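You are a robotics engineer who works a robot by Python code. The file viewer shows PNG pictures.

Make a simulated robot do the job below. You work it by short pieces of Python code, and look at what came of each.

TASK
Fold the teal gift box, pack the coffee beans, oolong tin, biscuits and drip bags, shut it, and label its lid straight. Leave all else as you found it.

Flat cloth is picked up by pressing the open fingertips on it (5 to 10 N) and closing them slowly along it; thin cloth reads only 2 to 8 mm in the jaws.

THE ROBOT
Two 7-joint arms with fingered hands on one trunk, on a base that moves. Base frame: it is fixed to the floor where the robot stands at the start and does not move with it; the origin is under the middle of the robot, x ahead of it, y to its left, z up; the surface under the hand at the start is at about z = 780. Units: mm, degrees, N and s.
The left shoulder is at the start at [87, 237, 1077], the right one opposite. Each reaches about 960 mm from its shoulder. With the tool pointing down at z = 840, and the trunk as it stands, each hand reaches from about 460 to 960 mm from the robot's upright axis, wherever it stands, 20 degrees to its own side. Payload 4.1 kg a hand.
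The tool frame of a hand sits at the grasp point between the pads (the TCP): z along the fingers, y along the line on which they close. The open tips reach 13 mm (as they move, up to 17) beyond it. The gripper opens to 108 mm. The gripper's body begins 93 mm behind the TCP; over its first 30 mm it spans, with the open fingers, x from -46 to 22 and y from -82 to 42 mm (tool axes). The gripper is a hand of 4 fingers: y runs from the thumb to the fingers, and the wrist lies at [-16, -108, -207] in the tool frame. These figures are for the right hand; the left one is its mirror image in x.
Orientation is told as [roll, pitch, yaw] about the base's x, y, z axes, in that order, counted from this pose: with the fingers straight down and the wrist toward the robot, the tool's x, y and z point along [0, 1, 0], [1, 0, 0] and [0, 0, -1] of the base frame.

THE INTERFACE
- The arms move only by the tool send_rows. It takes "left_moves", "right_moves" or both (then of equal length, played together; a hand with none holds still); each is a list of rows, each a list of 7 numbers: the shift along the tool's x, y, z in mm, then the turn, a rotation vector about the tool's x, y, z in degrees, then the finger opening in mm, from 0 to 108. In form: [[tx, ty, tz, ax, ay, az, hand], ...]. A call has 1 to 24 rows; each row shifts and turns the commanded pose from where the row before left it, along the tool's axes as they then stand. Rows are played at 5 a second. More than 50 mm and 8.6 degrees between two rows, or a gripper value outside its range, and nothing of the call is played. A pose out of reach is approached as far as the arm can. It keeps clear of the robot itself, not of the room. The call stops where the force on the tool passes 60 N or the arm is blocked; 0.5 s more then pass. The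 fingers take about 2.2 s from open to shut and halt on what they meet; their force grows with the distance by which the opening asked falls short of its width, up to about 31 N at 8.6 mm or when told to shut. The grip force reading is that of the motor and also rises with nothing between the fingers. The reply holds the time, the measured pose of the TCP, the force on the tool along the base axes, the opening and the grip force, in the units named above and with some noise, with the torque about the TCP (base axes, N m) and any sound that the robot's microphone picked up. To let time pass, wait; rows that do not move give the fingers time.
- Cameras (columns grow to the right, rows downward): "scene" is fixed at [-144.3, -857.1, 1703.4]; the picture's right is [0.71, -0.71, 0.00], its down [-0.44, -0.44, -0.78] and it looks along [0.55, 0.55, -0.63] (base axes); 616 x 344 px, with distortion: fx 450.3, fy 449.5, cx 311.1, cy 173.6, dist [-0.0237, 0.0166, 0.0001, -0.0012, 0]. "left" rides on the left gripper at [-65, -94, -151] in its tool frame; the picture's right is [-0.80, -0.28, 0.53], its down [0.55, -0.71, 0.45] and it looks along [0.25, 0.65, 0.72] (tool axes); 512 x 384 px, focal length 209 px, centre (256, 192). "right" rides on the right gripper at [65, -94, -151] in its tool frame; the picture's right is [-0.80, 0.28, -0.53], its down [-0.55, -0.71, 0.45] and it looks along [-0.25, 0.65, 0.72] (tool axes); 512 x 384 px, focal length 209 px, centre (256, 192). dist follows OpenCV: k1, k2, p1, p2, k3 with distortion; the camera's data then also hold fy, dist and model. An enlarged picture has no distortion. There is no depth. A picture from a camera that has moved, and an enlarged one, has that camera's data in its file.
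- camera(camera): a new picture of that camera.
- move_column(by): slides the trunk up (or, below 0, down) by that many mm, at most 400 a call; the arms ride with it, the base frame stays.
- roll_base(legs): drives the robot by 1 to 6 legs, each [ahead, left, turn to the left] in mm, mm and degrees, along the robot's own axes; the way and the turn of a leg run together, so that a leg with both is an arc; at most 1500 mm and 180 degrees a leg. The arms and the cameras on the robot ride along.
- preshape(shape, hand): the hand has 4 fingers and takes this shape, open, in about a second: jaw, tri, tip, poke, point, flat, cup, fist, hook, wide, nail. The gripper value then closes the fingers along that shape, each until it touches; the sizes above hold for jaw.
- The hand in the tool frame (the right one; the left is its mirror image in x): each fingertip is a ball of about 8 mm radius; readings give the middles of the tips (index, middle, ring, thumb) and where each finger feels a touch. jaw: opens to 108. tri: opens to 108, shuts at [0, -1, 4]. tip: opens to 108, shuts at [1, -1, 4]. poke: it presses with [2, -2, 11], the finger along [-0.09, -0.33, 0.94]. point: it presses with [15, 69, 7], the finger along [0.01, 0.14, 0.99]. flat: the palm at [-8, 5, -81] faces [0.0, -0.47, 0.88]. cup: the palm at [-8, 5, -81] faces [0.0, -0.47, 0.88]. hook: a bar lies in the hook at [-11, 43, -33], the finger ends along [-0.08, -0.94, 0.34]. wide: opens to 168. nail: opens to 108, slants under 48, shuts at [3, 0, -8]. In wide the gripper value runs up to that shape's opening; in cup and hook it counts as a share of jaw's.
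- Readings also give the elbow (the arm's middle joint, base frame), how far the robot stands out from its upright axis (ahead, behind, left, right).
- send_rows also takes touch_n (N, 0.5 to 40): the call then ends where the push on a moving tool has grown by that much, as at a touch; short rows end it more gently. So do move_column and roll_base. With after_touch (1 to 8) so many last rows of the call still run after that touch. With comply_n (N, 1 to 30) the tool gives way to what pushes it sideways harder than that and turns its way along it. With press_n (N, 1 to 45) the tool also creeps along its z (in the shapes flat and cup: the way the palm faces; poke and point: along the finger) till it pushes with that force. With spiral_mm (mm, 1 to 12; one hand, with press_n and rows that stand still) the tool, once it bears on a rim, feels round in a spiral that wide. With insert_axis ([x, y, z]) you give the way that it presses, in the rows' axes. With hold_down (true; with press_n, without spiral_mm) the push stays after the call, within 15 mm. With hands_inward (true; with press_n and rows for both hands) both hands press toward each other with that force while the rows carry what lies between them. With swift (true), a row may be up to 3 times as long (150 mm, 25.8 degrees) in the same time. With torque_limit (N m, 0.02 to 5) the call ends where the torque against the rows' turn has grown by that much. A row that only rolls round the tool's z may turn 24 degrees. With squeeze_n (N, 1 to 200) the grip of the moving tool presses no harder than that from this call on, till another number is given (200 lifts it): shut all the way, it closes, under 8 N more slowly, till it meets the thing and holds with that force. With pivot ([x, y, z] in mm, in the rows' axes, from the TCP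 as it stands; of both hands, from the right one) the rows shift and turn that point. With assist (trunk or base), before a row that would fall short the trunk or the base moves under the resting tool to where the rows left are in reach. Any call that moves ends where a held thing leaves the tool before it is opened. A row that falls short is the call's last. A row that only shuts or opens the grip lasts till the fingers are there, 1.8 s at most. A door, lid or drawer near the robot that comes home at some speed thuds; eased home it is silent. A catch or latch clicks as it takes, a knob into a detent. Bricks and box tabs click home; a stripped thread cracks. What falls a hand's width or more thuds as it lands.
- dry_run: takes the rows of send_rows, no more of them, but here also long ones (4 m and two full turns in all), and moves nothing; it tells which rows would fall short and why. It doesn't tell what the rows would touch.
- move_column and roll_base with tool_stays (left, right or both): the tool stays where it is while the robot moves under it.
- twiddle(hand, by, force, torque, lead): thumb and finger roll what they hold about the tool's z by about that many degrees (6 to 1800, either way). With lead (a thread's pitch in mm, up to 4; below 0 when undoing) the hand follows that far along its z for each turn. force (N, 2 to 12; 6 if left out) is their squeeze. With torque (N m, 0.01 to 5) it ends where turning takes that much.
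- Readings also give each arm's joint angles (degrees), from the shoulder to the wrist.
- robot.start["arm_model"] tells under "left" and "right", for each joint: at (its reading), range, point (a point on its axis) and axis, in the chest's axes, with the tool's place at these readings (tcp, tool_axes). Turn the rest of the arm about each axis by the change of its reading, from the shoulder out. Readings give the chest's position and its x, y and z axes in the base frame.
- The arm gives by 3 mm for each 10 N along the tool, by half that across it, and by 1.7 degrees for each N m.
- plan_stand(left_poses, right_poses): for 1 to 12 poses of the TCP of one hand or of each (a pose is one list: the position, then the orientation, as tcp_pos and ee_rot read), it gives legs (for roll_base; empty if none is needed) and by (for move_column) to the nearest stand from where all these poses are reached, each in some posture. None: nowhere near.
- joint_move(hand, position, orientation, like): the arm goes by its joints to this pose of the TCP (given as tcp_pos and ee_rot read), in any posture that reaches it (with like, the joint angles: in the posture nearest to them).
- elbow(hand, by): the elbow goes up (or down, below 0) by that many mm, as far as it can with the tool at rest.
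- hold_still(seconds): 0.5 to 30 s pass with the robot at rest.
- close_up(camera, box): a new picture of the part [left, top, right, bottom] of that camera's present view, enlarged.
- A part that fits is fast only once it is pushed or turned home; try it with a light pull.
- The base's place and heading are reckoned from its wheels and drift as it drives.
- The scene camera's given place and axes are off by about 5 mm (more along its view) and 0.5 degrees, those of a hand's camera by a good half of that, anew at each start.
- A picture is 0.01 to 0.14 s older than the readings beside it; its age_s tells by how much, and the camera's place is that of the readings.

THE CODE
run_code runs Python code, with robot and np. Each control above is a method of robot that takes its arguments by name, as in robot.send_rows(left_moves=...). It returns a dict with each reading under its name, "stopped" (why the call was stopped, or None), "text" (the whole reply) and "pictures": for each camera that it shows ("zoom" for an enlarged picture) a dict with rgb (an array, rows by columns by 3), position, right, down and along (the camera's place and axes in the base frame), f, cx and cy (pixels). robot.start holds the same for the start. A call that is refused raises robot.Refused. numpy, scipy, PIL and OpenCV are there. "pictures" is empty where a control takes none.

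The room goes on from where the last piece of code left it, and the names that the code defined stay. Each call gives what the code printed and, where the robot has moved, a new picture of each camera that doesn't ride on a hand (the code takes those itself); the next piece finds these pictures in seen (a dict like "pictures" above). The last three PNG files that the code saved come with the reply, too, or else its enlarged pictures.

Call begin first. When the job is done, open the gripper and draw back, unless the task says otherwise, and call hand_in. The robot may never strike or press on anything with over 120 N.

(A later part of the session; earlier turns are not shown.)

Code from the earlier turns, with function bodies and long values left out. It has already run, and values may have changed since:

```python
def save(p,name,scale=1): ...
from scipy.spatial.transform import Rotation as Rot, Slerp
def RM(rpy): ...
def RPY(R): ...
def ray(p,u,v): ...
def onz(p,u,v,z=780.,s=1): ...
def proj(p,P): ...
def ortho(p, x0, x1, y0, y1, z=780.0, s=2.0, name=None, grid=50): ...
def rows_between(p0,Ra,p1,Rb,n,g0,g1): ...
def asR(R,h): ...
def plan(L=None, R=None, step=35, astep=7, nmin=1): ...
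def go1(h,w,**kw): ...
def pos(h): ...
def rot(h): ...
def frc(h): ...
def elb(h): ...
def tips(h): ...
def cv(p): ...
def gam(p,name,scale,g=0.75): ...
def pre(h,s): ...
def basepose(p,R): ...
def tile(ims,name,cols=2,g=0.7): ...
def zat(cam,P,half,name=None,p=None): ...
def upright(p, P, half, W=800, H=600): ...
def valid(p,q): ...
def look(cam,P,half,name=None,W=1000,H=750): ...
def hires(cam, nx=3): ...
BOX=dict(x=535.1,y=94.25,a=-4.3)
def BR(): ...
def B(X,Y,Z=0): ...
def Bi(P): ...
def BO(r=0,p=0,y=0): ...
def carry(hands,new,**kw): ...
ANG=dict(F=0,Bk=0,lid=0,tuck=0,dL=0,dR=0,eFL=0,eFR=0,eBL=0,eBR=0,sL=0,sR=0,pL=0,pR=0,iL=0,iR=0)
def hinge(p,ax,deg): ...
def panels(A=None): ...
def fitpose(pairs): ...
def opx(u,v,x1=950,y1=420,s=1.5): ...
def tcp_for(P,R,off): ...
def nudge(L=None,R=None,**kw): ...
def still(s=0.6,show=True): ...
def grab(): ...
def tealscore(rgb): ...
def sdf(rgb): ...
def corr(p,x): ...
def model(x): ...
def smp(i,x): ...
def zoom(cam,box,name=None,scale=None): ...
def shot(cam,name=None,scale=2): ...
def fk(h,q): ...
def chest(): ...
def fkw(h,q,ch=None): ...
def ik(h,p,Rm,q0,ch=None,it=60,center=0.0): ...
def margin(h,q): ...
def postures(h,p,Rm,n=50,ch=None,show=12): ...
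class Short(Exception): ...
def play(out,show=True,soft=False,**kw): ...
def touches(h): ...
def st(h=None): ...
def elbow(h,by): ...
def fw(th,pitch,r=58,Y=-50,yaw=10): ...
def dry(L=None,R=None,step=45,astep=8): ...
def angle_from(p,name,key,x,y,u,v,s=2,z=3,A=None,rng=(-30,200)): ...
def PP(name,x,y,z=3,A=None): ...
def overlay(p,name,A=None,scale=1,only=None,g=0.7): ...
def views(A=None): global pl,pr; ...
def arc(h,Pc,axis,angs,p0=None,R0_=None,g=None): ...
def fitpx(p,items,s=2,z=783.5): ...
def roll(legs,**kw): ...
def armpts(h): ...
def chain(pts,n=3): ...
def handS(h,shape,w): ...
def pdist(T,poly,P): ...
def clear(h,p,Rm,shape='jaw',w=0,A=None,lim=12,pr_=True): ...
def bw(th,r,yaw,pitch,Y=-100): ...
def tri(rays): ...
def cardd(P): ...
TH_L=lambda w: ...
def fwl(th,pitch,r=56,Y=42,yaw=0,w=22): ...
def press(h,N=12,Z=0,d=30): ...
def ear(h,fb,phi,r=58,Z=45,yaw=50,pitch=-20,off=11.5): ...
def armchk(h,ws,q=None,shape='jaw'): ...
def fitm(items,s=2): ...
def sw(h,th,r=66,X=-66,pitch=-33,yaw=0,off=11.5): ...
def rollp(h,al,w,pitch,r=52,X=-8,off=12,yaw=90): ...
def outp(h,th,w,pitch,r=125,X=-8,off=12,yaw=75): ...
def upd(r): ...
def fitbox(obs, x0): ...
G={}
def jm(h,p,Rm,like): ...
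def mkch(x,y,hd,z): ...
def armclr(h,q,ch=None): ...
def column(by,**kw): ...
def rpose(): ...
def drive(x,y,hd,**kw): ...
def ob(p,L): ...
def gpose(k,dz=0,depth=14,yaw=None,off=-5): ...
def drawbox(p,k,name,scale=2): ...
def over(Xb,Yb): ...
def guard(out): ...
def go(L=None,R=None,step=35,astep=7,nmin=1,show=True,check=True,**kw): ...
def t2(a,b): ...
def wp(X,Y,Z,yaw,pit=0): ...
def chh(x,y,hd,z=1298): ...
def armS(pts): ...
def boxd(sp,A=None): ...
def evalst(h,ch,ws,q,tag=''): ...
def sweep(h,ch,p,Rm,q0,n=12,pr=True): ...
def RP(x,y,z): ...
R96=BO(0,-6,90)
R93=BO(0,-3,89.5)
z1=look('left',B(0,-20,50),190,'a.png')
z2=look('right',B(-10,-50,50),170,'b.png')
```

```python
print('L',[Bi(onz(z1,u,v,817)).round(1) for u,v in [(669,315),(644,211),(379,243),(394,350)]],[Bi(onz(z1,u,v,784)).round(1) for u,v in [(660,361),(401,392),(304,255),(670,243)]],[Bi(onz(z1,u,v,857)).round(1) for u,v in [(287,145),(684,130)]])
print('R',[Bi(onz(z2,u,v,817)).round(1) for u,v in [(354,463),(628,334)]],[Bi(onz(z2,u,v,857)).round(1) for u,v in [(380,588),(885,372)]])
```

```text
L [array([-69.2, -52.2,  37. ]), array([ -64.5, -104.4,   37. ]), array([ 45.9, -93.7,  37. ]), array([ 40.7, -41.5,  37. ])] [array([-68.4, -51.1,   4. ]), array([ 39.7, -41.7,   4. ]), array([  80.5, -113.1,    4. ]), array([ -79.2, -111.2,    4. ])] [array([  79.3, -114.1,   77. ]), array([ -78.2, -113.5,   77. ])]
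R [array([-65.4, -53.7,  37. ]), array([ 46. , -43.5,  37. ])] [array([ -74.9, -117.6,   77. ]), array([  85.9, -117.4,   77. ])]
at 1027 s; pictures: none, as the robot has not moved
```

```python
BOX.update(y=-8.4)
w=[((470,-130,1000),(0,0,90),120),((500,-210,1165),(0,0,85),100)]
q=armchk('right',w)
go(R=w); pre('right','jaw')
ch=chh(190,-400,20)
_=evalst('right',ch,[((730,-370,1165),(0,0,104)),((925,-480,1120),(0,0,104)),((930,-495,930),(0,0,104)),((928,-498,817),(0,0,104))],q)
```

```text
q [ 57  57 -64 129  81 -54 -11] e0.000 mg 15 card 316 tbl 338 lwall 712 bwall 504 elb [ 342. -550. 1220.]
   q [ 68  72 -51 127 109 -62 -17] e0.000 mg 17 card 328 tbl 479 lwall 793 bwall 483 elb [ 306. -595. 1331.]
R p [ 499.6 -208.7 1162.4] rpy [ 0.   0.1 84.7] F [ 0.2 -0.   0. ] w 102.9 gf 0.0 j [ 68  72 -50 128 108 -63 -15] elb [ 304. -596. 1329.] T -
right jaw w 104.2 [[9.1, 57.1, 4.8], [-9.9, 61.1, 4.1], [-27.4, 62.1, 0.0], [-8.3, -61.8, 2.2]]
     [ 68  72 -51 126 108 -62 -16] e0.000 mg 18 card 206 box 390 elb [ 675. -798. 1332.]
     [ 66  67 -51  84 117 -78 -55] e0.000 mg 37 card 182 box 529 elb [ 687. -779. 1305.]
     [ 53  58 -55  75 112 -67 -68] e0.000 mg 48 card 91 box 477 elb [ 682. -763. 1215.]
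     [ 48  49 -56  61 110 -64 -80] e0.000 mg 51 card 29 box 467 elb [ 678. -723. 1156.]
at 1030 s; pictures: scene
```

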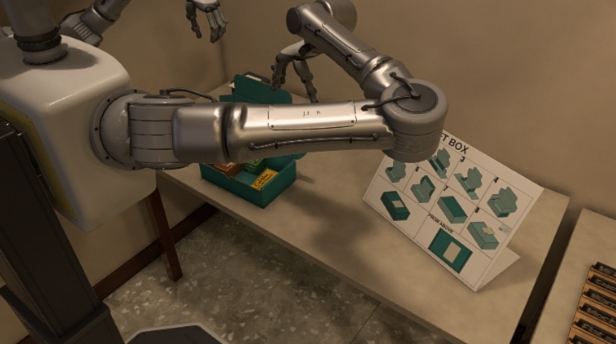

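```python
_=sweep('right',ch,(928,-498,817),(0,0,104),np.array([48,49,-56,61,110,-64,-80.]))
roll([[0,0,20-rpose()[2]]])
drive(190,-400,20)
st()
```

```text
[628, -606, 1042] m16 c-56 b353 | [633, -556, 1050] m11 c-56 b305 | [639, -681, 1070] m30 c-56 b429 | [657, -713, 1110] m41 c-17 b462 | [678, -723, 1157] m51 c30 b467 | [707, -702, 1217] m27 c90 b467 | [725, -659, 1251] m0 c122 b467 | [725, -659, 1251] m0 c122 b467
robot [-16. -54.] 20.0 [659.0, 289.0, 582.0, 614.0] None
robot [ 188. -400.] 20.1 [658.0, 289.0, 585.0, 611.0] None
L p [ 672.5   40.3 1181. ] rpy [ -0.1  -0.2 -60. ] F [-0.4  0.3  0.6] w 39.4 gf 0.1 j [ 51  53 -14 108  98 -96 -24] elb [ 344.  192. 1203.] T -
R p [ 721.9 -365.6 1163.2] rpy [  0.    0.2 104.7] F [0.2 0.1 1.1] w 104.2 gf 0.0 j [ 68  72 -50 128 108 -63 -15] elb [ 673. -795. 1329.] T -
at 1034 s; pictures: scene
```

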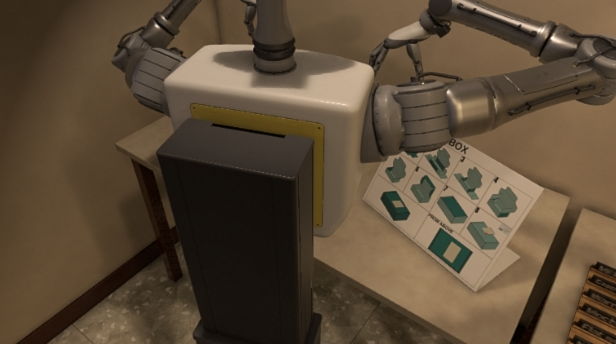

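```python
go(R=[((925,-480,1130),(0,0,104),74),((930,-490,990),(0,0,104),74)])
elbow('right',70)
armchk('right',[((930,-495,930),(0,0,104)),((928,-498,817),(0,0,104))])
go(R=[((930,-505,940),(0,0,104),74)])
z2=look('right',[932,-497,805],85,'b.png')
```

```text
Traceback (most recent call last):
  File "code147", line 1, in <module>
    go(R=[((925,-480,1130),(0,0,104),74),((930,-490,990),(0,0,104),74)])
    ~~^^^^^^^^^^^^^^^^^^^^^^^^^^^^^^^^^^^^^^^^^^^^^^^^^^^^^^^^^^^^^^^^^^
  File "code97", line 22, in go
    if check: guard(out)
              ~~~~~^^^^^
  File "code97", line 19, in guard
    if min(worst)<22: raise Short(f'guard {h}: card/leftwall/backwall {np.round(worst)}')
                      ^^^^^^^^^^^^^^^^^^^^^^^^^^^^^^^^^^^^^^^^^^^^^^^^^^^^^^^^^^^^^^^^^^^
Short: guard right: card/leftwall/backwall [ 88. 975.  13.]
at 1034 s; pictures: none, as the robot has not moved
```

```python
def tilt(Rm,a): return asR(Rm,'right')@Rot.from_rotvec([0,np.radians(-a),0]).as_matrix()
Rd=tilt((0,0,103.7),7)
print(np.array([930,-490,990])+Rd@[-16,-108,-207])
go(R=[((920,-480,1130),Rd,74),((928,-490,990),Rd,74)])
elbow('right',70)
armchk('right',[((928,-495,930),Rd),((928,-498,817),Rd)])
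go(R=[((928,-505,940),Rd,74)])
z2=look('right',[932,-497,805],85,'b.png')
```

```text
[ 946.5  -597.14 1197.41]
R p [ 930.5 -491.4  990.9] rpy [ -7.   -0.1 103.4] F [-0.2  0.4 -0.3] w 75.9 gf 0.0 j [ 51  66 -49  89 108 -63 -62] elb [ 666. -801. 1241.] T -
R p [ 930.2 -491.5  991.1] rpy [ -7.1  -0.1 103.4] F [-0.3  0.3  0.4] w 75.9 gf 0.0 j [ 68  71 -76  88 124 -51 -70] elb [ 679. -789. 1312.] T -
   q [ 63  67 -77  84 124 -49 -74] e0.000 mg 40 card 133 tbl 269 lwall 1077 bwall 45 elb [ 686. -778. 1277.]
   q [ 55  57 -76  70 124 -46 -85] e0.000 mg 40 card 77 tbl 156 lwall 1080 bwall 45 elb [ 689. -745. 1205.]
R p [ 927.4 -503.8  939.8] rpy [ -6.9  -0.1 104. ] F [-0.  -0.3  0.2] w 75.9 gf 0.0 j [ 63  69 -75  85 124 -50 -74] elb [ 674. -789. 1282.] T -
at 1039 s; pictures: scene, b.png
```

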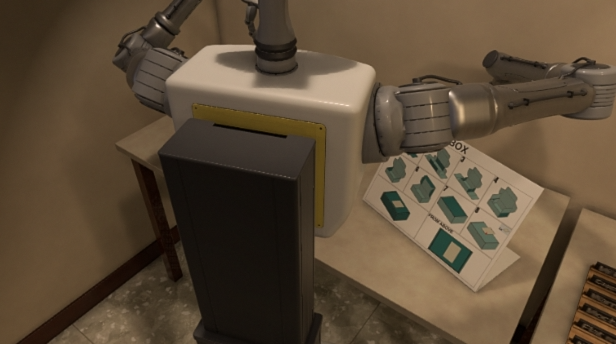

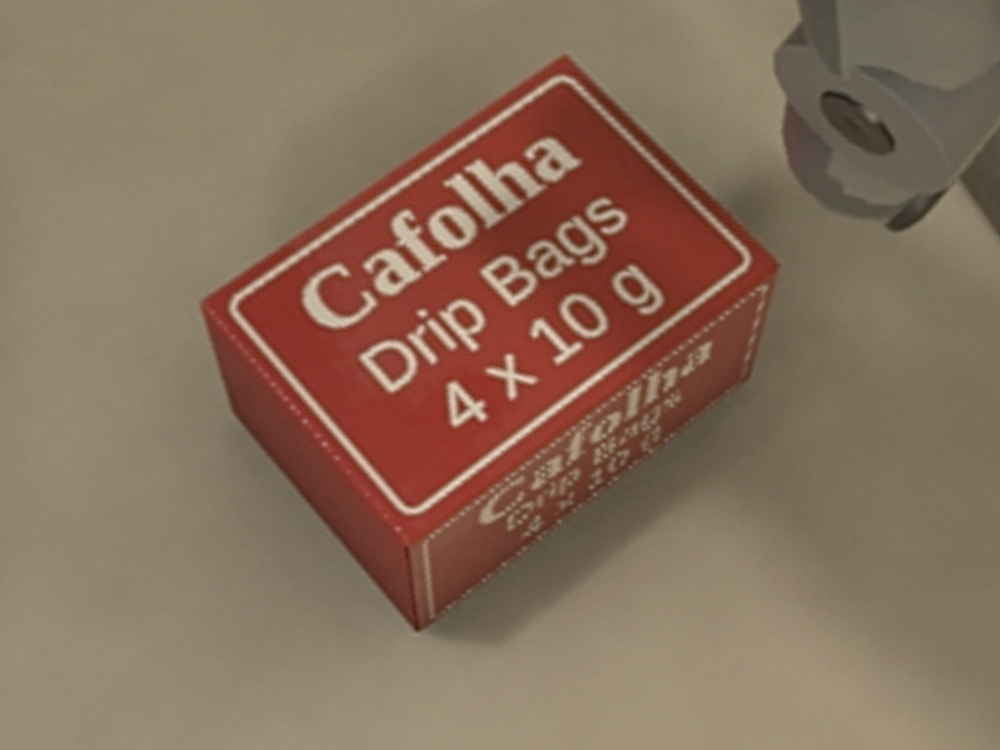

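```python
obs=[(z2,1,c,u,v) for c,u,v in [((-1,1,1),199,303),((1,1,1),565,53),((1,-1,1),781,264),((-1,-1,1),410,545),((-1,-1,0),420,633),((-1,1,0),231,412),((1,-1,0),752,378)]]
x=fitbox(obs,G['drip'])
```

```text
[ 934.4 -489.1   13.6   78.    55.    41.9] rms 0.17
at 1039 s; pictures: none, as the robot has not moved
```

```python
G['drip']=[934.4,-489.1,13.6,77.5,55,42.5]
Rd=tilt((0,0,103.6),7); xh=RM([0,0,103.6])[:,0]
pg=np.array([934.4,-489.1,816])+xh*3
go(R=[(pg+[0,0,45],Rd,72)])
go(R=[(pg,Rd,72)],step=8,touch_n=4,show=False)
go(R=[(pg,Rd,0)],squeeze_n=8,show=False); still(0.8,False); st('right')
go(R=[(pg+[0,0,40],Rd,0)],step=10); still(0.5,False)
z2=look('right',pg+[0,0,30],90,'b.png')
```

```text
R p [ 931.6 -489.9  859.8] rpy [ -7.    0.3 103.7] F [-0.1  0.5  0.1] w 74.0 gf 0.1 j [ 59  61 -77  77 123 -46 -79] elb [ 690. -760. 1239.] T -
R p [ 932.1 -487.9  815.8] rpy [ -7.5  -0.1 103.6] F [ 0.2 -0.5 -0.3] w 49.0 gf 7.8 j [ 55  56 -74  71 122 -46 -84] elb [ 688. -742. 1203.] T  [[9.0, 24.7, 4.0], [-8.5, 25.7, 4.3], [-27.6, 24.6, 0.0], [-3.9, -29.4, 3.2]]
R p [ 930.6 -492.2  855. ] rpy [ -7.    0.2 103.5] F [ 0.4  0.2 -1.7] w 49.3 gf 7.5 j [ 58  60 -76  76 122 -46 -79] elb [ 687. -759. 1232.] T  [[9.0, 24.7, 4.5], [-8.6, 25.0, 4.0], [-27.0, 24.0, -0.2], [-4.3, -30.4, 3.3]]
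at 1047 s; pictures: scene, b.png
```

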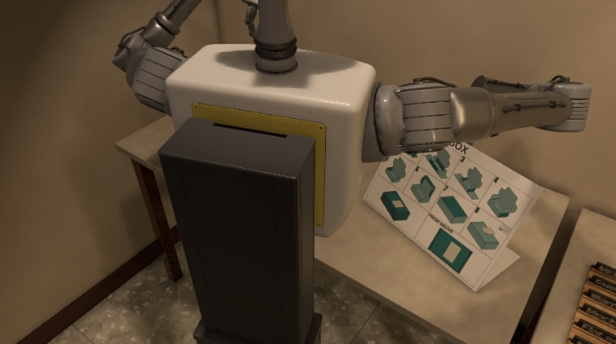

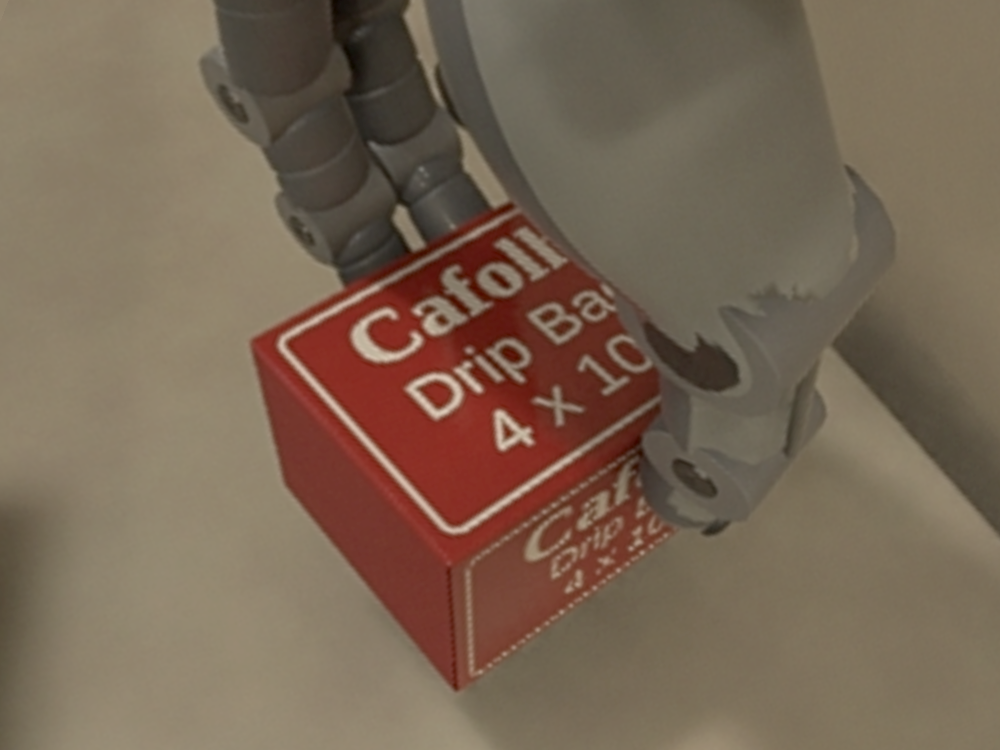

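```python
go(R=[((928,-490,990),Rd,0),((915,-470,1170),Rd,0),((750,-370,1175),Rd,0)])
drive(-15,-200,0); drive(-15,-60,0)
R97=tilt(BO(0,0,90),7)
w=[((480,-150,1150),tilt((0,0,88),7),0),(B(-32,-6,220),R97,0),(B(-32,-6,125),R97,0)]
armchk('right',w+[(B(-32,-6,38),R97)])
go(L=[((590,200,1180),(0,0,-80),40)],show=False)
go(R=w)
z1=look('left',B(0,0,50),190,'a.png')
z2=look('right',B(-10,0,50),170,'b.png')
```

```text
R p [ 751.8 -367.8 1175.5] rpy [ -6.8   0.  103.4] F [-0.1 -0.2  0.3] w 49.5 gf 8.4 j [ 91  79 -78 128 111 -46 -21] elb [ 654. -799. 1423.] T  [[8.1, 25.6, 4.1], [-8.7, 25.2, 4.5], [-27.9, 23.9, 1.0], [-3.0, -29.9, 3.2]]
robot [  -9. -199.] 0.0 [659.0, 289.0, 583.0, 613.0] None
robot [-17. -69.] -0.4 [659.0, 289.0, 583.0, 613.0] None
   q [ 92  70 -82 136  96 -41  -6] e0.000 mg 8 card 366 tbl 489 lwall 732 bwall 521 elb [ 329. -568. 1412.]
   q [ 80  44 -91 125  62 -38  12] e0.000 mg 19 card 326 tbl 339 lwall 598 bwall 517 elb [ 426. -454. 1291.]
   q [ 70  39 -94 117  52 -35  10] e0.000 mg 27 card 296 tbl 244 lwall 598 bwall 517 elb [ 417. -446. 1217.]
   q [ 62  34 -97 107  46 -31   7] e0.000 mg 37 card 285 tbl 157 lwall 598 bwall 517 elb [ 402. -432. 1157.]
R p [479.5 -15.9 902.3] rpy [-7.2  0.  92.4] F [0.4 0.4 0.1] w 48.5 gf 8.2 j [ 68  39 -93 118  51 -37  10] elb [ 414. -448. 1207.] T  [[8.6, 24.2, 4.1], [-8.8, 24.3, 4.1], [-28.5, 24.8, 0.0], [-3.3, -30.0, 2.6]]
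at 1062 s; pictures: scene, a.png, b.png
```

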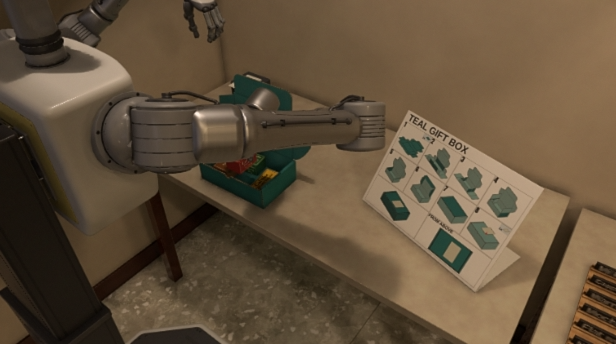

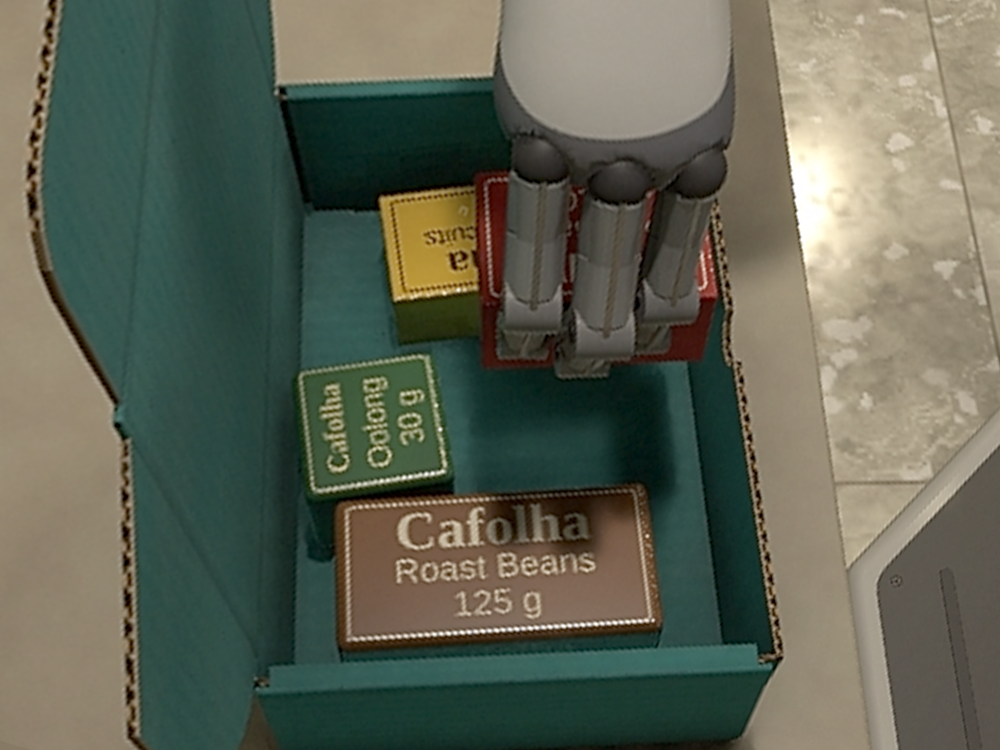

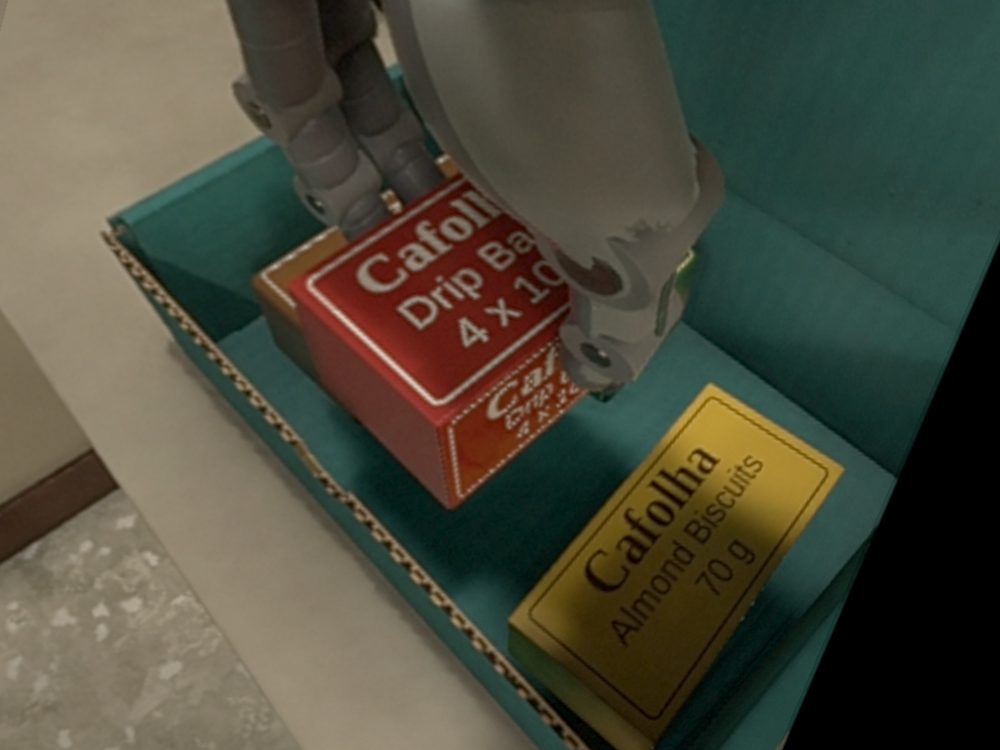

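```python
for n,a,b in [('beanFL',(663,630),(248,277)),('wallF',(758,643),(131,226)),('bisBL',(393,302),(710,382)),('bisBR',(377,195),(845,470)),('dripFL',(720,298),(290,283)),('dripFLbot',(703,360),(318,372))]:
    P,e=t2(a,b); print(n,Bi(P).round(1),e)
print('R',[Bi(onz(z2,u,v,817)).round(1) for u,v in [(509,621),(710,382),(845,470),(654,742)]],[Bi(onz(z2,u,v,826)).round(1) for u,v in [(248,277)]],[Bi(onz(z2,u,v,857)).round(1) for u,v in [(131,226),(103,235),(580,745)]])
zt=pos('right')[2]+7
print('drip',[Bi(onz(z2,u,v,zt)).round(1) for u,v in [(290,283),(440,424)]],'TCP',Bi(pos('right')).round(1))
print('L',[Bi(onz(z1,u,v,825)).round(1) for u,v in [(645,483),(335,503),(433,353),(455,478)]])
```

```text
beanFL [-48.4 102.2  45. ] [3.3, 3.3]
wallF [-74.2 120.4  76.9] [3.6, 3.6]
bisBL [ 43.6 -46.4  37.5] [4.0, 4.0]
bisBR [ 48.3 -99.2  38.1] [3.1, 3.1]
dripFL [-68.   18.  127.6] [4.1, 4.1]
dripFLbot [-67.5  18.9  88.4] [3.4, 3.4]
R [array([-63.3, -59. ,  37. ]), array([ 48., -48.,  37.]), array([  52.2, -100.9,   37. ]), array([ -57.8, -110.3,   37. ])] [array([-45.6, 100.2,  46. ])] [array([-70.8, 118.9,  77. ]), array([-79.8, 121.7,  77. ]), array([-79.9, -98.6,  77. ])]
drip [array([-64.7,  15.2, 129.3]), array([-64.8, -38.6, 129.3])] TCP [-29.6  -6.1 122.3]
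L [array([-51.,  46.,  45.]), array([63.1, 47.9, 45. ]), array([ 25.2, -14.1,  45. ]), array([18.8, 40.1, 45. ])]
at 1062 s; pictures: none, as the robot has not moved
```

```python
go(R=[(B(-29,-9,110),R97,0),(B(-29,-9,85),R97,0)],step=10,touch_n=3,show=False)
r=go(R=[(B(-29,-9,35),R97,0)],step=3,touch_n=2.5)
zf=Bi(pos('right'))[2]; print('floor',zf)
z1=look('left',B(0,0,50),190,'a.png')
z2=look('right',B(-10,0,50),150,'b.png')
```

```text
R p [480.7 -18.2 817.7] rpy [-7.1  0.  92.8] F [-0.8 -0.4  0.3] w 48.6 gf 8.4 j [ 61  35 -95 108  47 -32   5] elb [ 396. -440. 1153.] T  [[9.2, 23.9, 3.9], [-8.4, 24.1, 4.2], [-27.6, 24.5, -0.2], [-3.7, -30.1, 3.0]]
  STOPPED: stopped in row 18 (right hand): the force on the tool changed by as mu
floor 37.700000000000045
at 1068 s; pictures: scene, a.png, b.png
```

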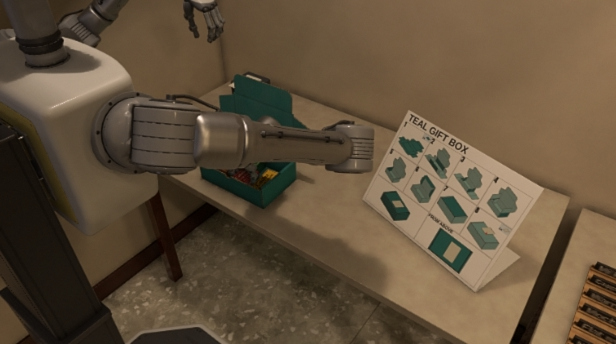

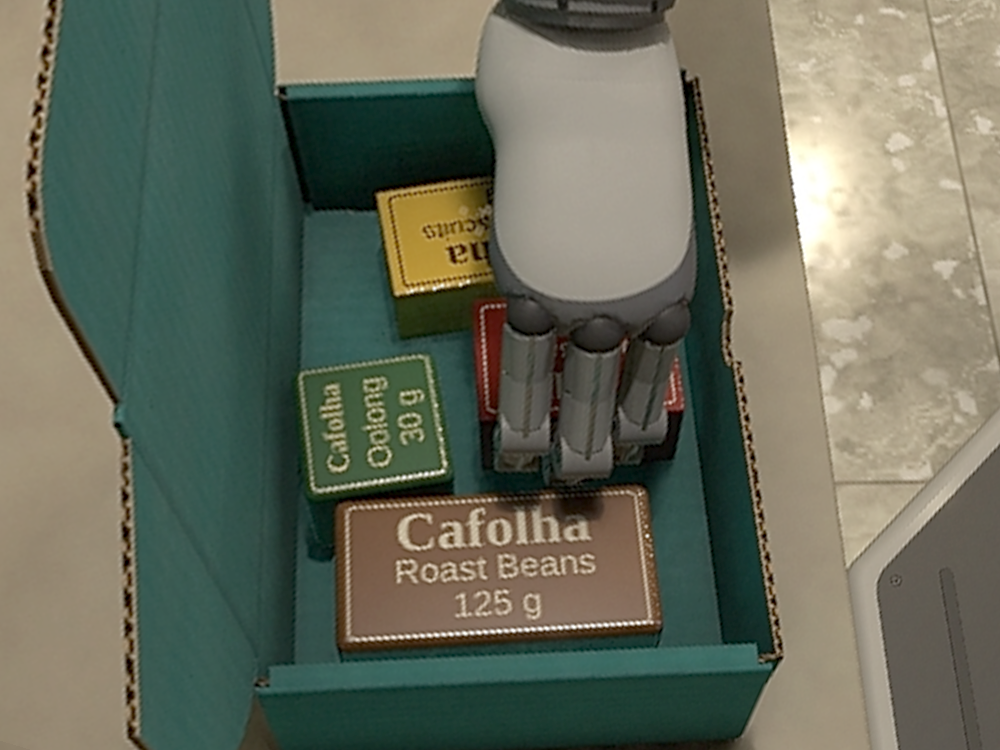

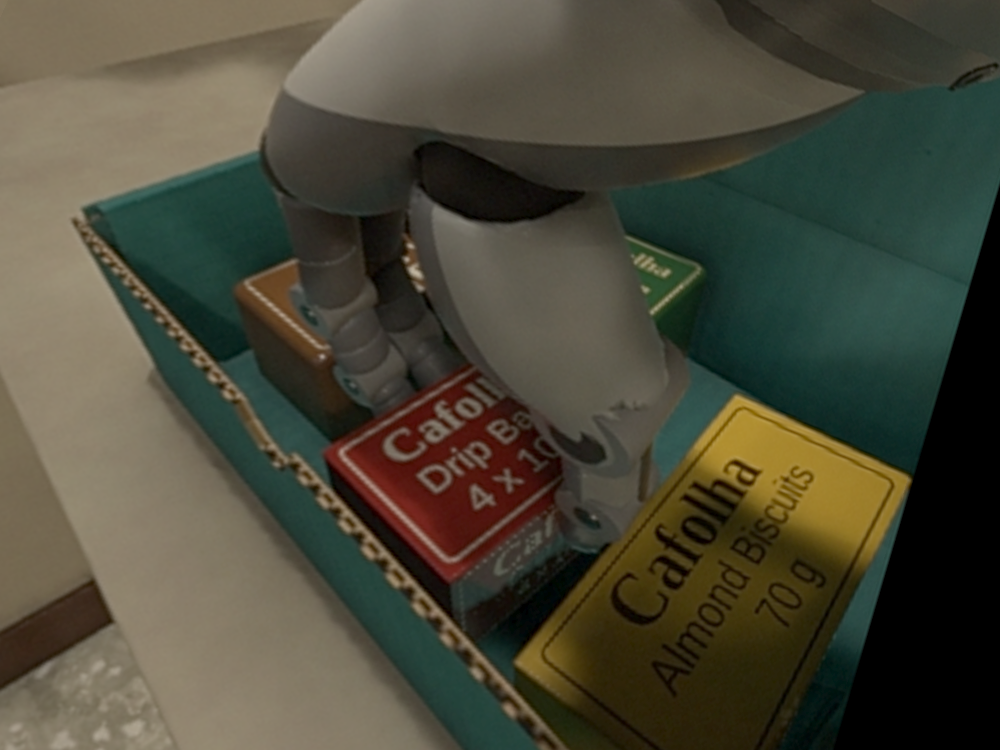

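```python
go(R=[(B(-29,-5.5,zf+0.5),R97,0)],step=2,show=False)
go(R=[(B(-29,-5.5,zf+0.5),R97,57)],show=False); still(0.8,False); st('right')
go(R=[(B(-29,-5.5,zf+30),R97,57)],step=6,show=False)
go(R=[(B(-35,-30,zf+70),R97,57),(B(-60,-100,170),R97,57)],step=20)
z1=look('left',B(0,0,50),190,'a.png')
z2=look('right',B(-10,-30,50),170,'b.png')
```

```text
R p [481.  -14.9 818.9] rpy [-7.   0.2 92.5] F [0.4 0.  0.2] w 58.2 gf 0.1 j [ 61  34 -95 108  46 -32   6] elb [ 399. -436. 1152.] T  [-, [-9.1, 58.0, -6.9], -, -]
R p [ 454.1 -111.3  948.6] rpy [-7.  -0.2 92.9] F [ 1.  -0.9  0.3] w 57.3 gf 0.0 j [ 70  56 -93 131  56 -35   5] elb [ 372. -537. 1265.] T -
at 1074 s; pictures: scene, a.png, b.png
```

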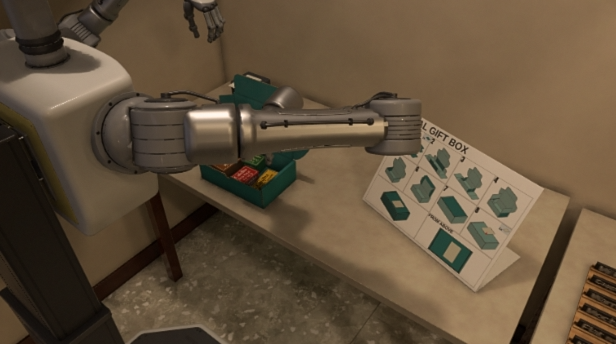

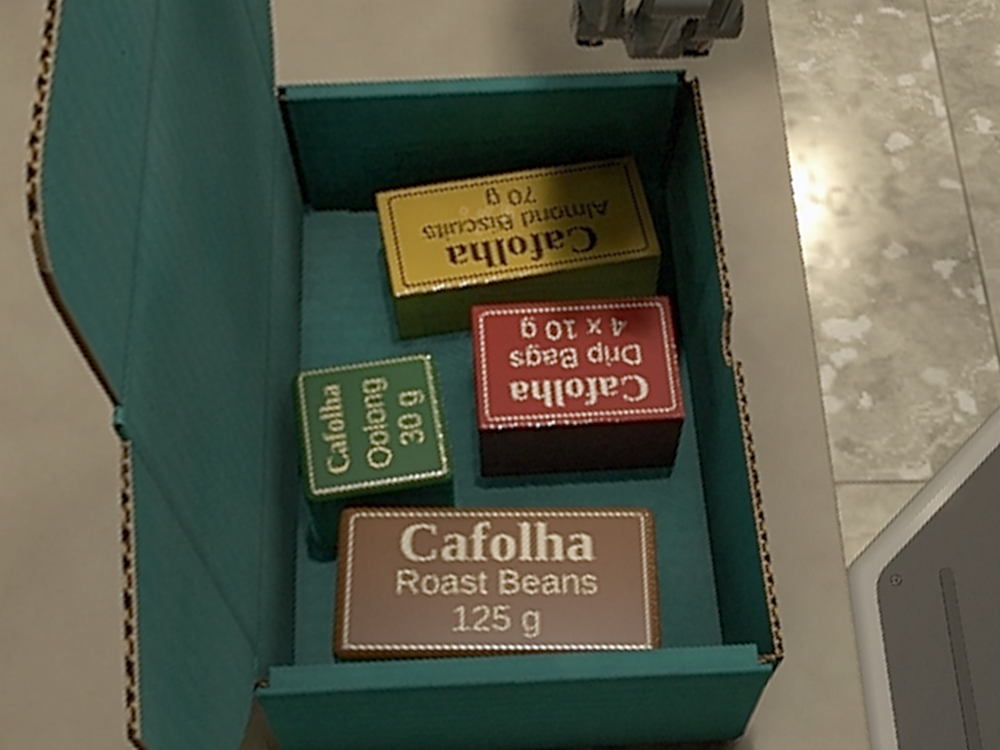

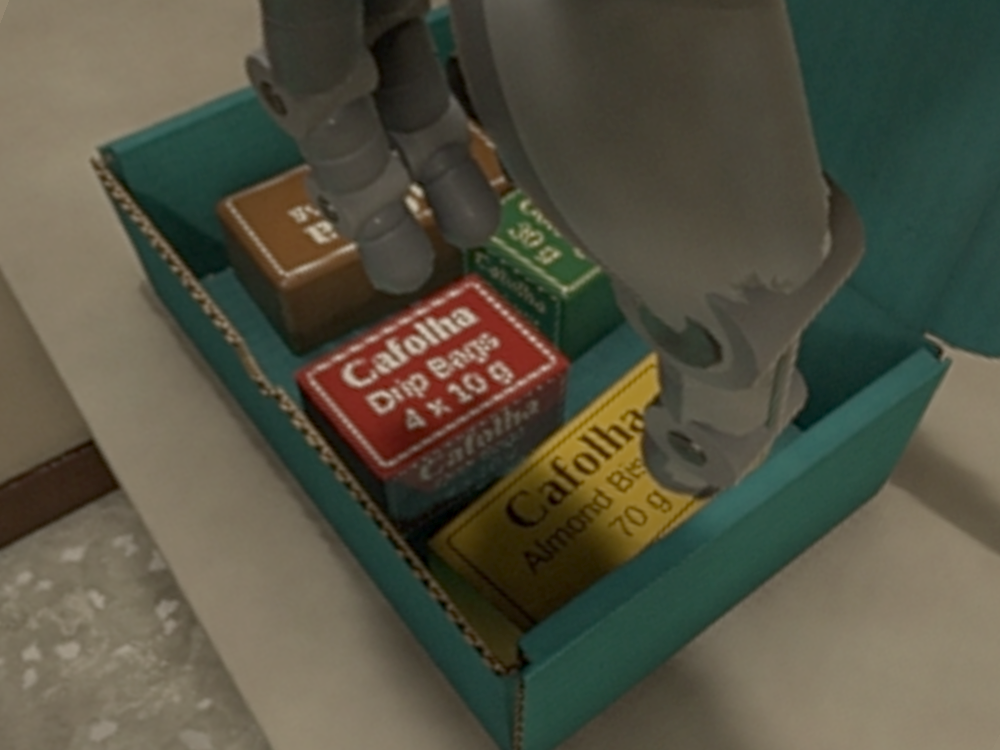

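```python
print('L beans',[Bi(onz(z1,u,v,825)).round(1) for u,v in [(655,507),(339,506),(333,661),(664,655)]])
print('L bisc',[Bi(onz(z1,u,v,816)).round(1) for u,v in [(634,156),(374,192),(394,297),(663,254)]])
print('L drip',[Bi(onz(z1,u,v,824)).round(1) for u,v in [(672,296),(471,304),(478,428),(686,419)]])
print('L ool',[Bi(onz(z1,u,v,824)).round(1) for u,v in [(433,352),(294,372),(306,504),(456,480)]])
print('L wall',[Bi(onz(z1,u,v,857)).round(1) for u,v in [(287,99),(677,85),(270,665),(758,643)]],[Bi(onz(z1,u,v,783)).round(1) for u,v in [(306,211),(294,660),(721,640)]])
print('R',[Bi(onz(z2,u,v,825)).round(1) for u,v in [(216,205),(283,288)]],[Bi(onz(z2,u,v,783)).round(1) for u,v in [(205,277),(232,268)]],[Bi(onz(z2,u,v,857)).round(1) for u,v in [(120,153),(522,637),(925,348)]])
```

```text
L beans [array([-53.6,  55.9,  45. ]), array([61.7, 49.1, 45. ]), array([ 64. , 108.2,  45. ]), array([-50.7, 112.4,  45. ])]
L bisc [array([ -63.4, -112.6,   36. ]), array([ 47.4, -99.7,  36. ]), array([ 40.1, -46.7,  36. ]), array([-70.3, -61.5,  36. ])]
L drip [array([-70.3, -35.8,  44. ]), array([  9.4, -36.5,  44. ]), array([ 9.4, 19.1, 44. ]), array([-69.4,  19.7,  44. ])]
L ool [array([ 25.2, -15.2,  44. ]), array([78.9, -9.2, 44. ]), array([73.9, 47.1, 44. ]), array([18.6, 40.4, 44. ])]
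L wall [array([  79.1, -117. ,   77. ]), array([ -78.1, -115.6,   77. ]), array([ 81.3, 119.9,  77. ]), array([-77.6, 121.3,  77. ])] [array([  79.6, -115.8,    3. ]), array([82.5, 91.8,  3. ]), array([-78.4,  92.9,   3. ])]
R [array([-44.2, 111.3,  45. ]), array([-46.1,  55.2,  45. ])] [array([-54.8, 120.6,   3. ]), array([-42.9, 118.3,   3. ])] [array([-70.3, 122.4,  77. ]), array([ -70.9, -118. ,   77. ]), array([  88.6, -119.8,   77. ])]
at 1074 s; pictures: none, as the robot has not moved
```

```python
BOX.update(x=511.5,y=-7.5)
pre('right','point')
ws=[wp(-30,40,170,82,-15),wp(2,105,80,82,-15)]
for w_ in ws+[wp(2,107,52,82,-15)]: clear('right',w_[0],w_[1],'point',0,ANG,lim=15)
armchk('right',ws,shape='point')
go(R=ws)
def tipB(h='right'): return Bi(np.array(tips(h)))[0].round(1)
print(tipB())
r=go(R=[wp(2,106.5,48,82,-15)],step=3,touch_n=2); print(tipB())
still(0.5,False); st('right')
z1=look('left',B(0,70,50),110,'a.png')
z2=look('right',B(0,80,50),110,'b.png')
```

```text
right point w 0.0 [[14.9, 69.1, -0.3], [-11.0, -7.8, -54.9], [-27.1, -9.7, -64.2], [11.2, 37.2, -29.5]]
  clr r 
  clr r idx/sL:11 idx/pL:5 idx/iL:2
  clr r idx/eBL:7 idx/eFL:8 idx/sL:9 idx/pL:13 idx/iL:0
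   q [ 63  47 -88 118  59 -22   7] e0.000 mg 26 card 287 tbl 246 lwall 599 bwall 500 elb [ 383. -503. 1204.]
   q [ 60  32 -92  99  60 -17   2] e0.000 mg 45 card 262 tbl 156 lwall 533 bwall 471 elb [ 402. -421. 1147.]
R p [518.5  32.7 842.9] rpy [ -0.3 -14.8  84.8] F [0.1 0.4 0.2] w 0.0 gf 0.0 j [ 60  32 -90 100  59 -18   2] elb [ 400. -423. 1143.] T -
[  2.7 106.7  80.4]
R p [518.1  33.1 815. ] rpy [  0.2 -15.2  84.7] F [-0.3 -0.1  0.6] w 0.0 gf 0.0 j [ 59  31 -93  96  61 -14  -1] elb [ 398. -416. 1134.] T  [[14.9, 67.4, 6.3], -, -, -]
  STOPPED: stopped in row 11 (right hand): the force on the tool changed by as mu
[  2.8 108.1  52.6]
R p [518.   33.3 815. ] rpy [  0.2 -15.2  84.7] F [-0.8  0.6  0.6] w 103.8 gf 0.1 j [ 59  31 -93  96  61 -15  -1] elb [ 398. -416. 1134.] T  [[13.4, 66.0, 6.6], -, -, -]
at 1081 s; pictures: scene, a.png, b.png
```

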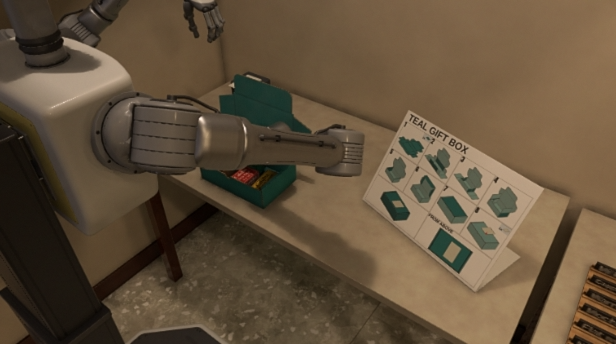

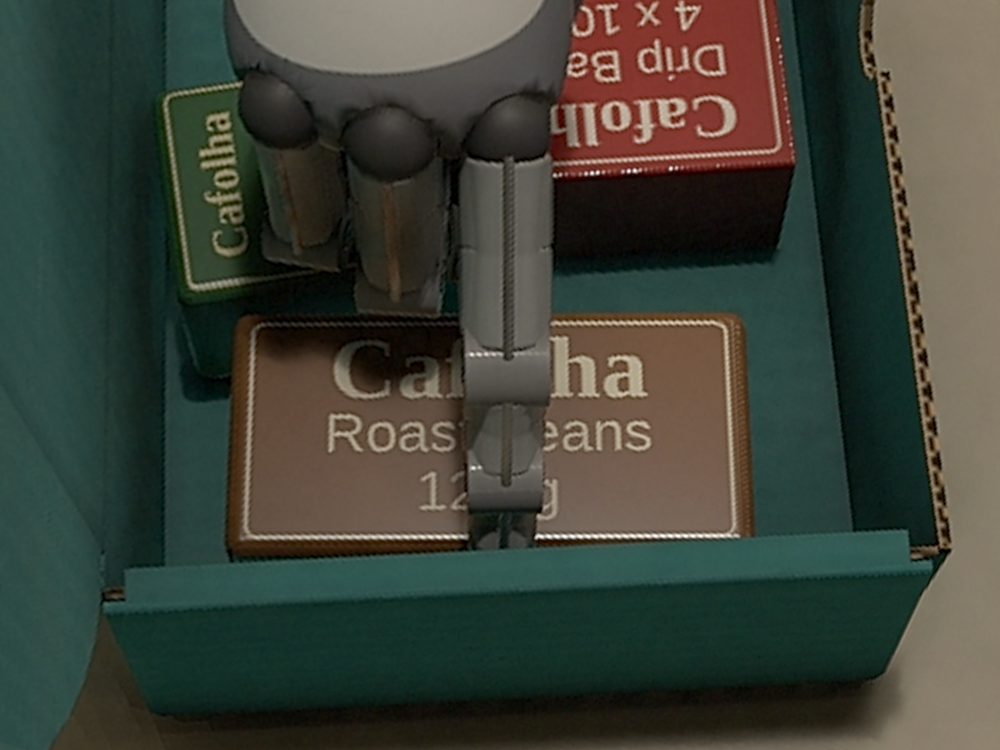

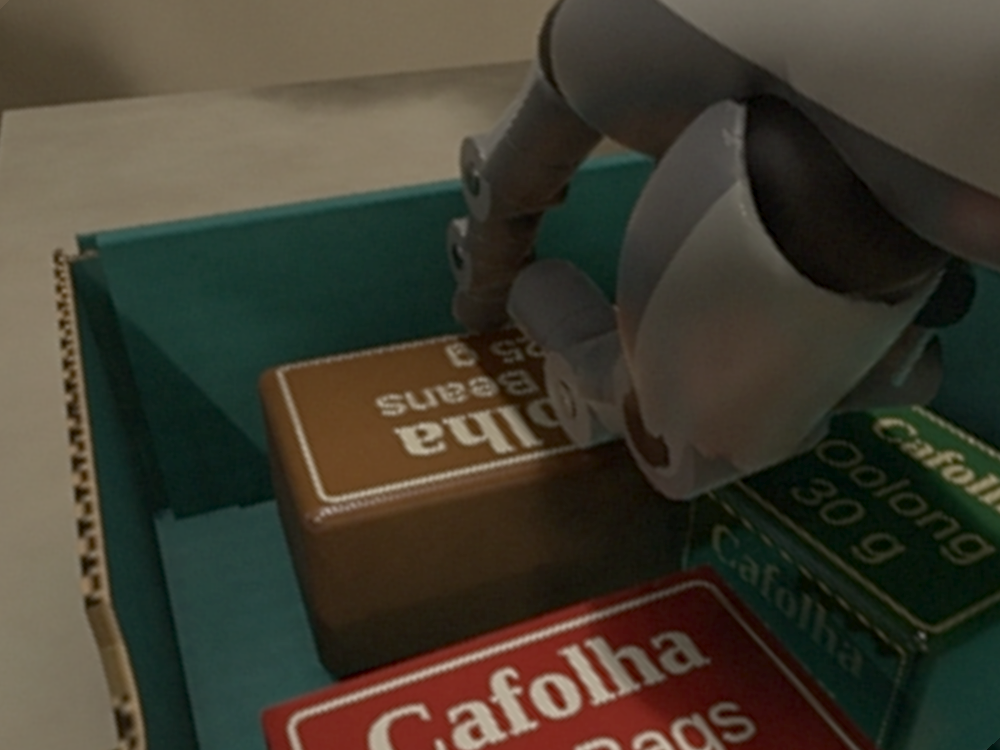

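```python
p=pos('right').copy(); Rm=rot('right').copy(); ey=BR()[:,1]
go(R=[(p+[0,0,-3.5],Rm,None)]); 
go(R=[(p+[0,0,-4.5]-ey*12,Rm,None)],step=2); print(tipB())
z1=look('left',B(0,70,50),110,'a.png')
z2=look('right',B(0,80,50),110,'b.png')
```

```text
R p [519.5  33.8 812. ] rpy [  0.3 -15.7  84.7] F [0.1 0.2 3.7] w 0.1 gf 0.0 j [ 59  30 -93  96  62 -14  -1] elb [ 399. -413. 1133.] T  [[15.1, 66.9, 5.1], -, -, -]
R p [516.4  22.  812.2] rpy [  0.2 -15.4  84.6] F [0.5 2.2 6.2] w 0.1 gf 0.0 j [ 59  32 -93  97  61 -14  -1] elb [ 395. -422. 1133.] T  [[15.1, 68.6, 3.6], -, -, -]
[-0.7 97.8 51.5]
at 1083 s; pictures: scene, a.png, b.png
```

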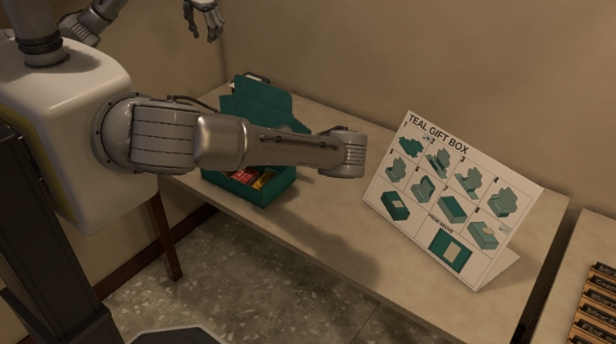

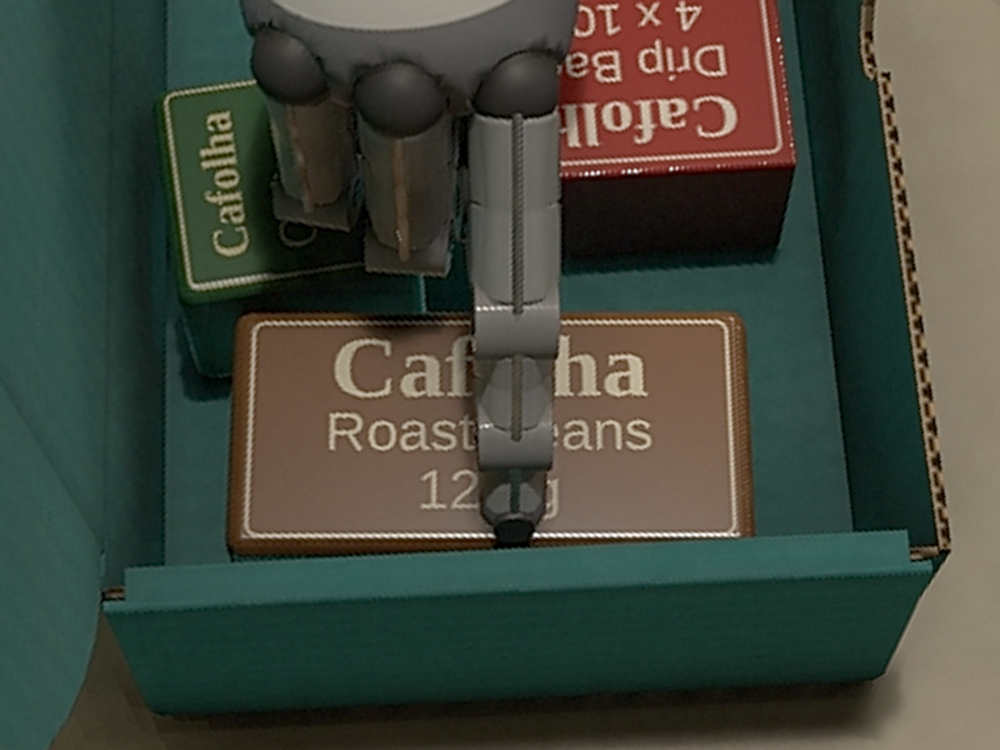

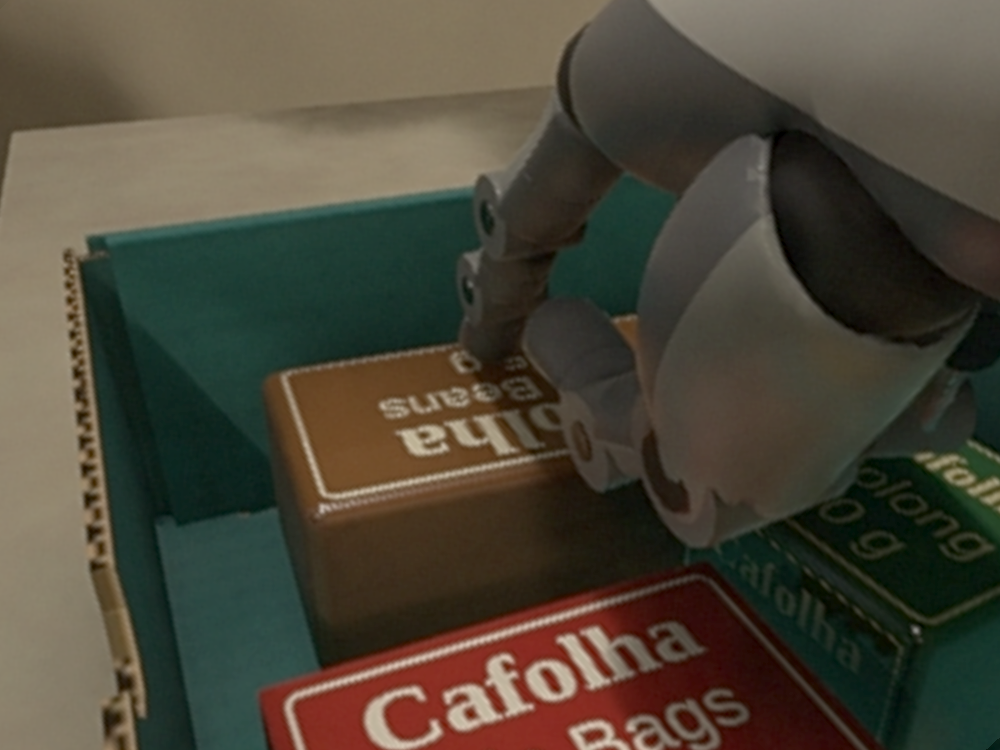

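```python
p=pos('right').copy(); go(R=[(p+[0,0,20],Rm,None)],show=False)
PTr=np.array([15,67.5,0.])
for w_ in [wp(52,107,62,50,-6),wp(52,107,45,50,-6)]: clear('right',w_[0],w_[1],'point',0,ANG,lim=15)
go(R=[wp(52,104,66,50,-6)],step=20); print(tipB())
for Y in (106,107.5,109,110.5,112):
    go(R=[wp(52,Y,60,50,-6)],show=False); still(0.5,False); print(Y,tipB(),touches('right'))
    if '[' in str(touches('right'))[1:]: break
z1=look('left',B(30,80,50),90,'a.png')
z2=look('right',B(40,90,50),80,'b.png')
```

```text
clr r ring/Bk:14 ring/lid:14 idx/eBL:8 idx/sL:11 idx/pL:8 idx/iL:2
  clr r ring/Bk:13 idx/eBL:8 idx/sL:11 idx/pL:13 idx/iL:2
R p [528.5  37.6 837.8] rpy [ 0.2 -5.8 52.7] F [-0.2 -0.2  1.1] w 0.0 gf 0.0 j [ 41  22 -72 102  21 -53  36] elb [ 329. -388. 1028.] T -
[ 51.4 103.6  64.4]
106 [ 51.4 105.7  60. ] -
107.5 [ 51.4 105.7  60.1] -
109 [ 53.9 105.1  59.8] -
110.5 [ 53.3 109.8  61.3]  [[20.1, 73.5, -2.2], -, -, -]
at 1089 s; pictures: scene, a.png, b.png
```

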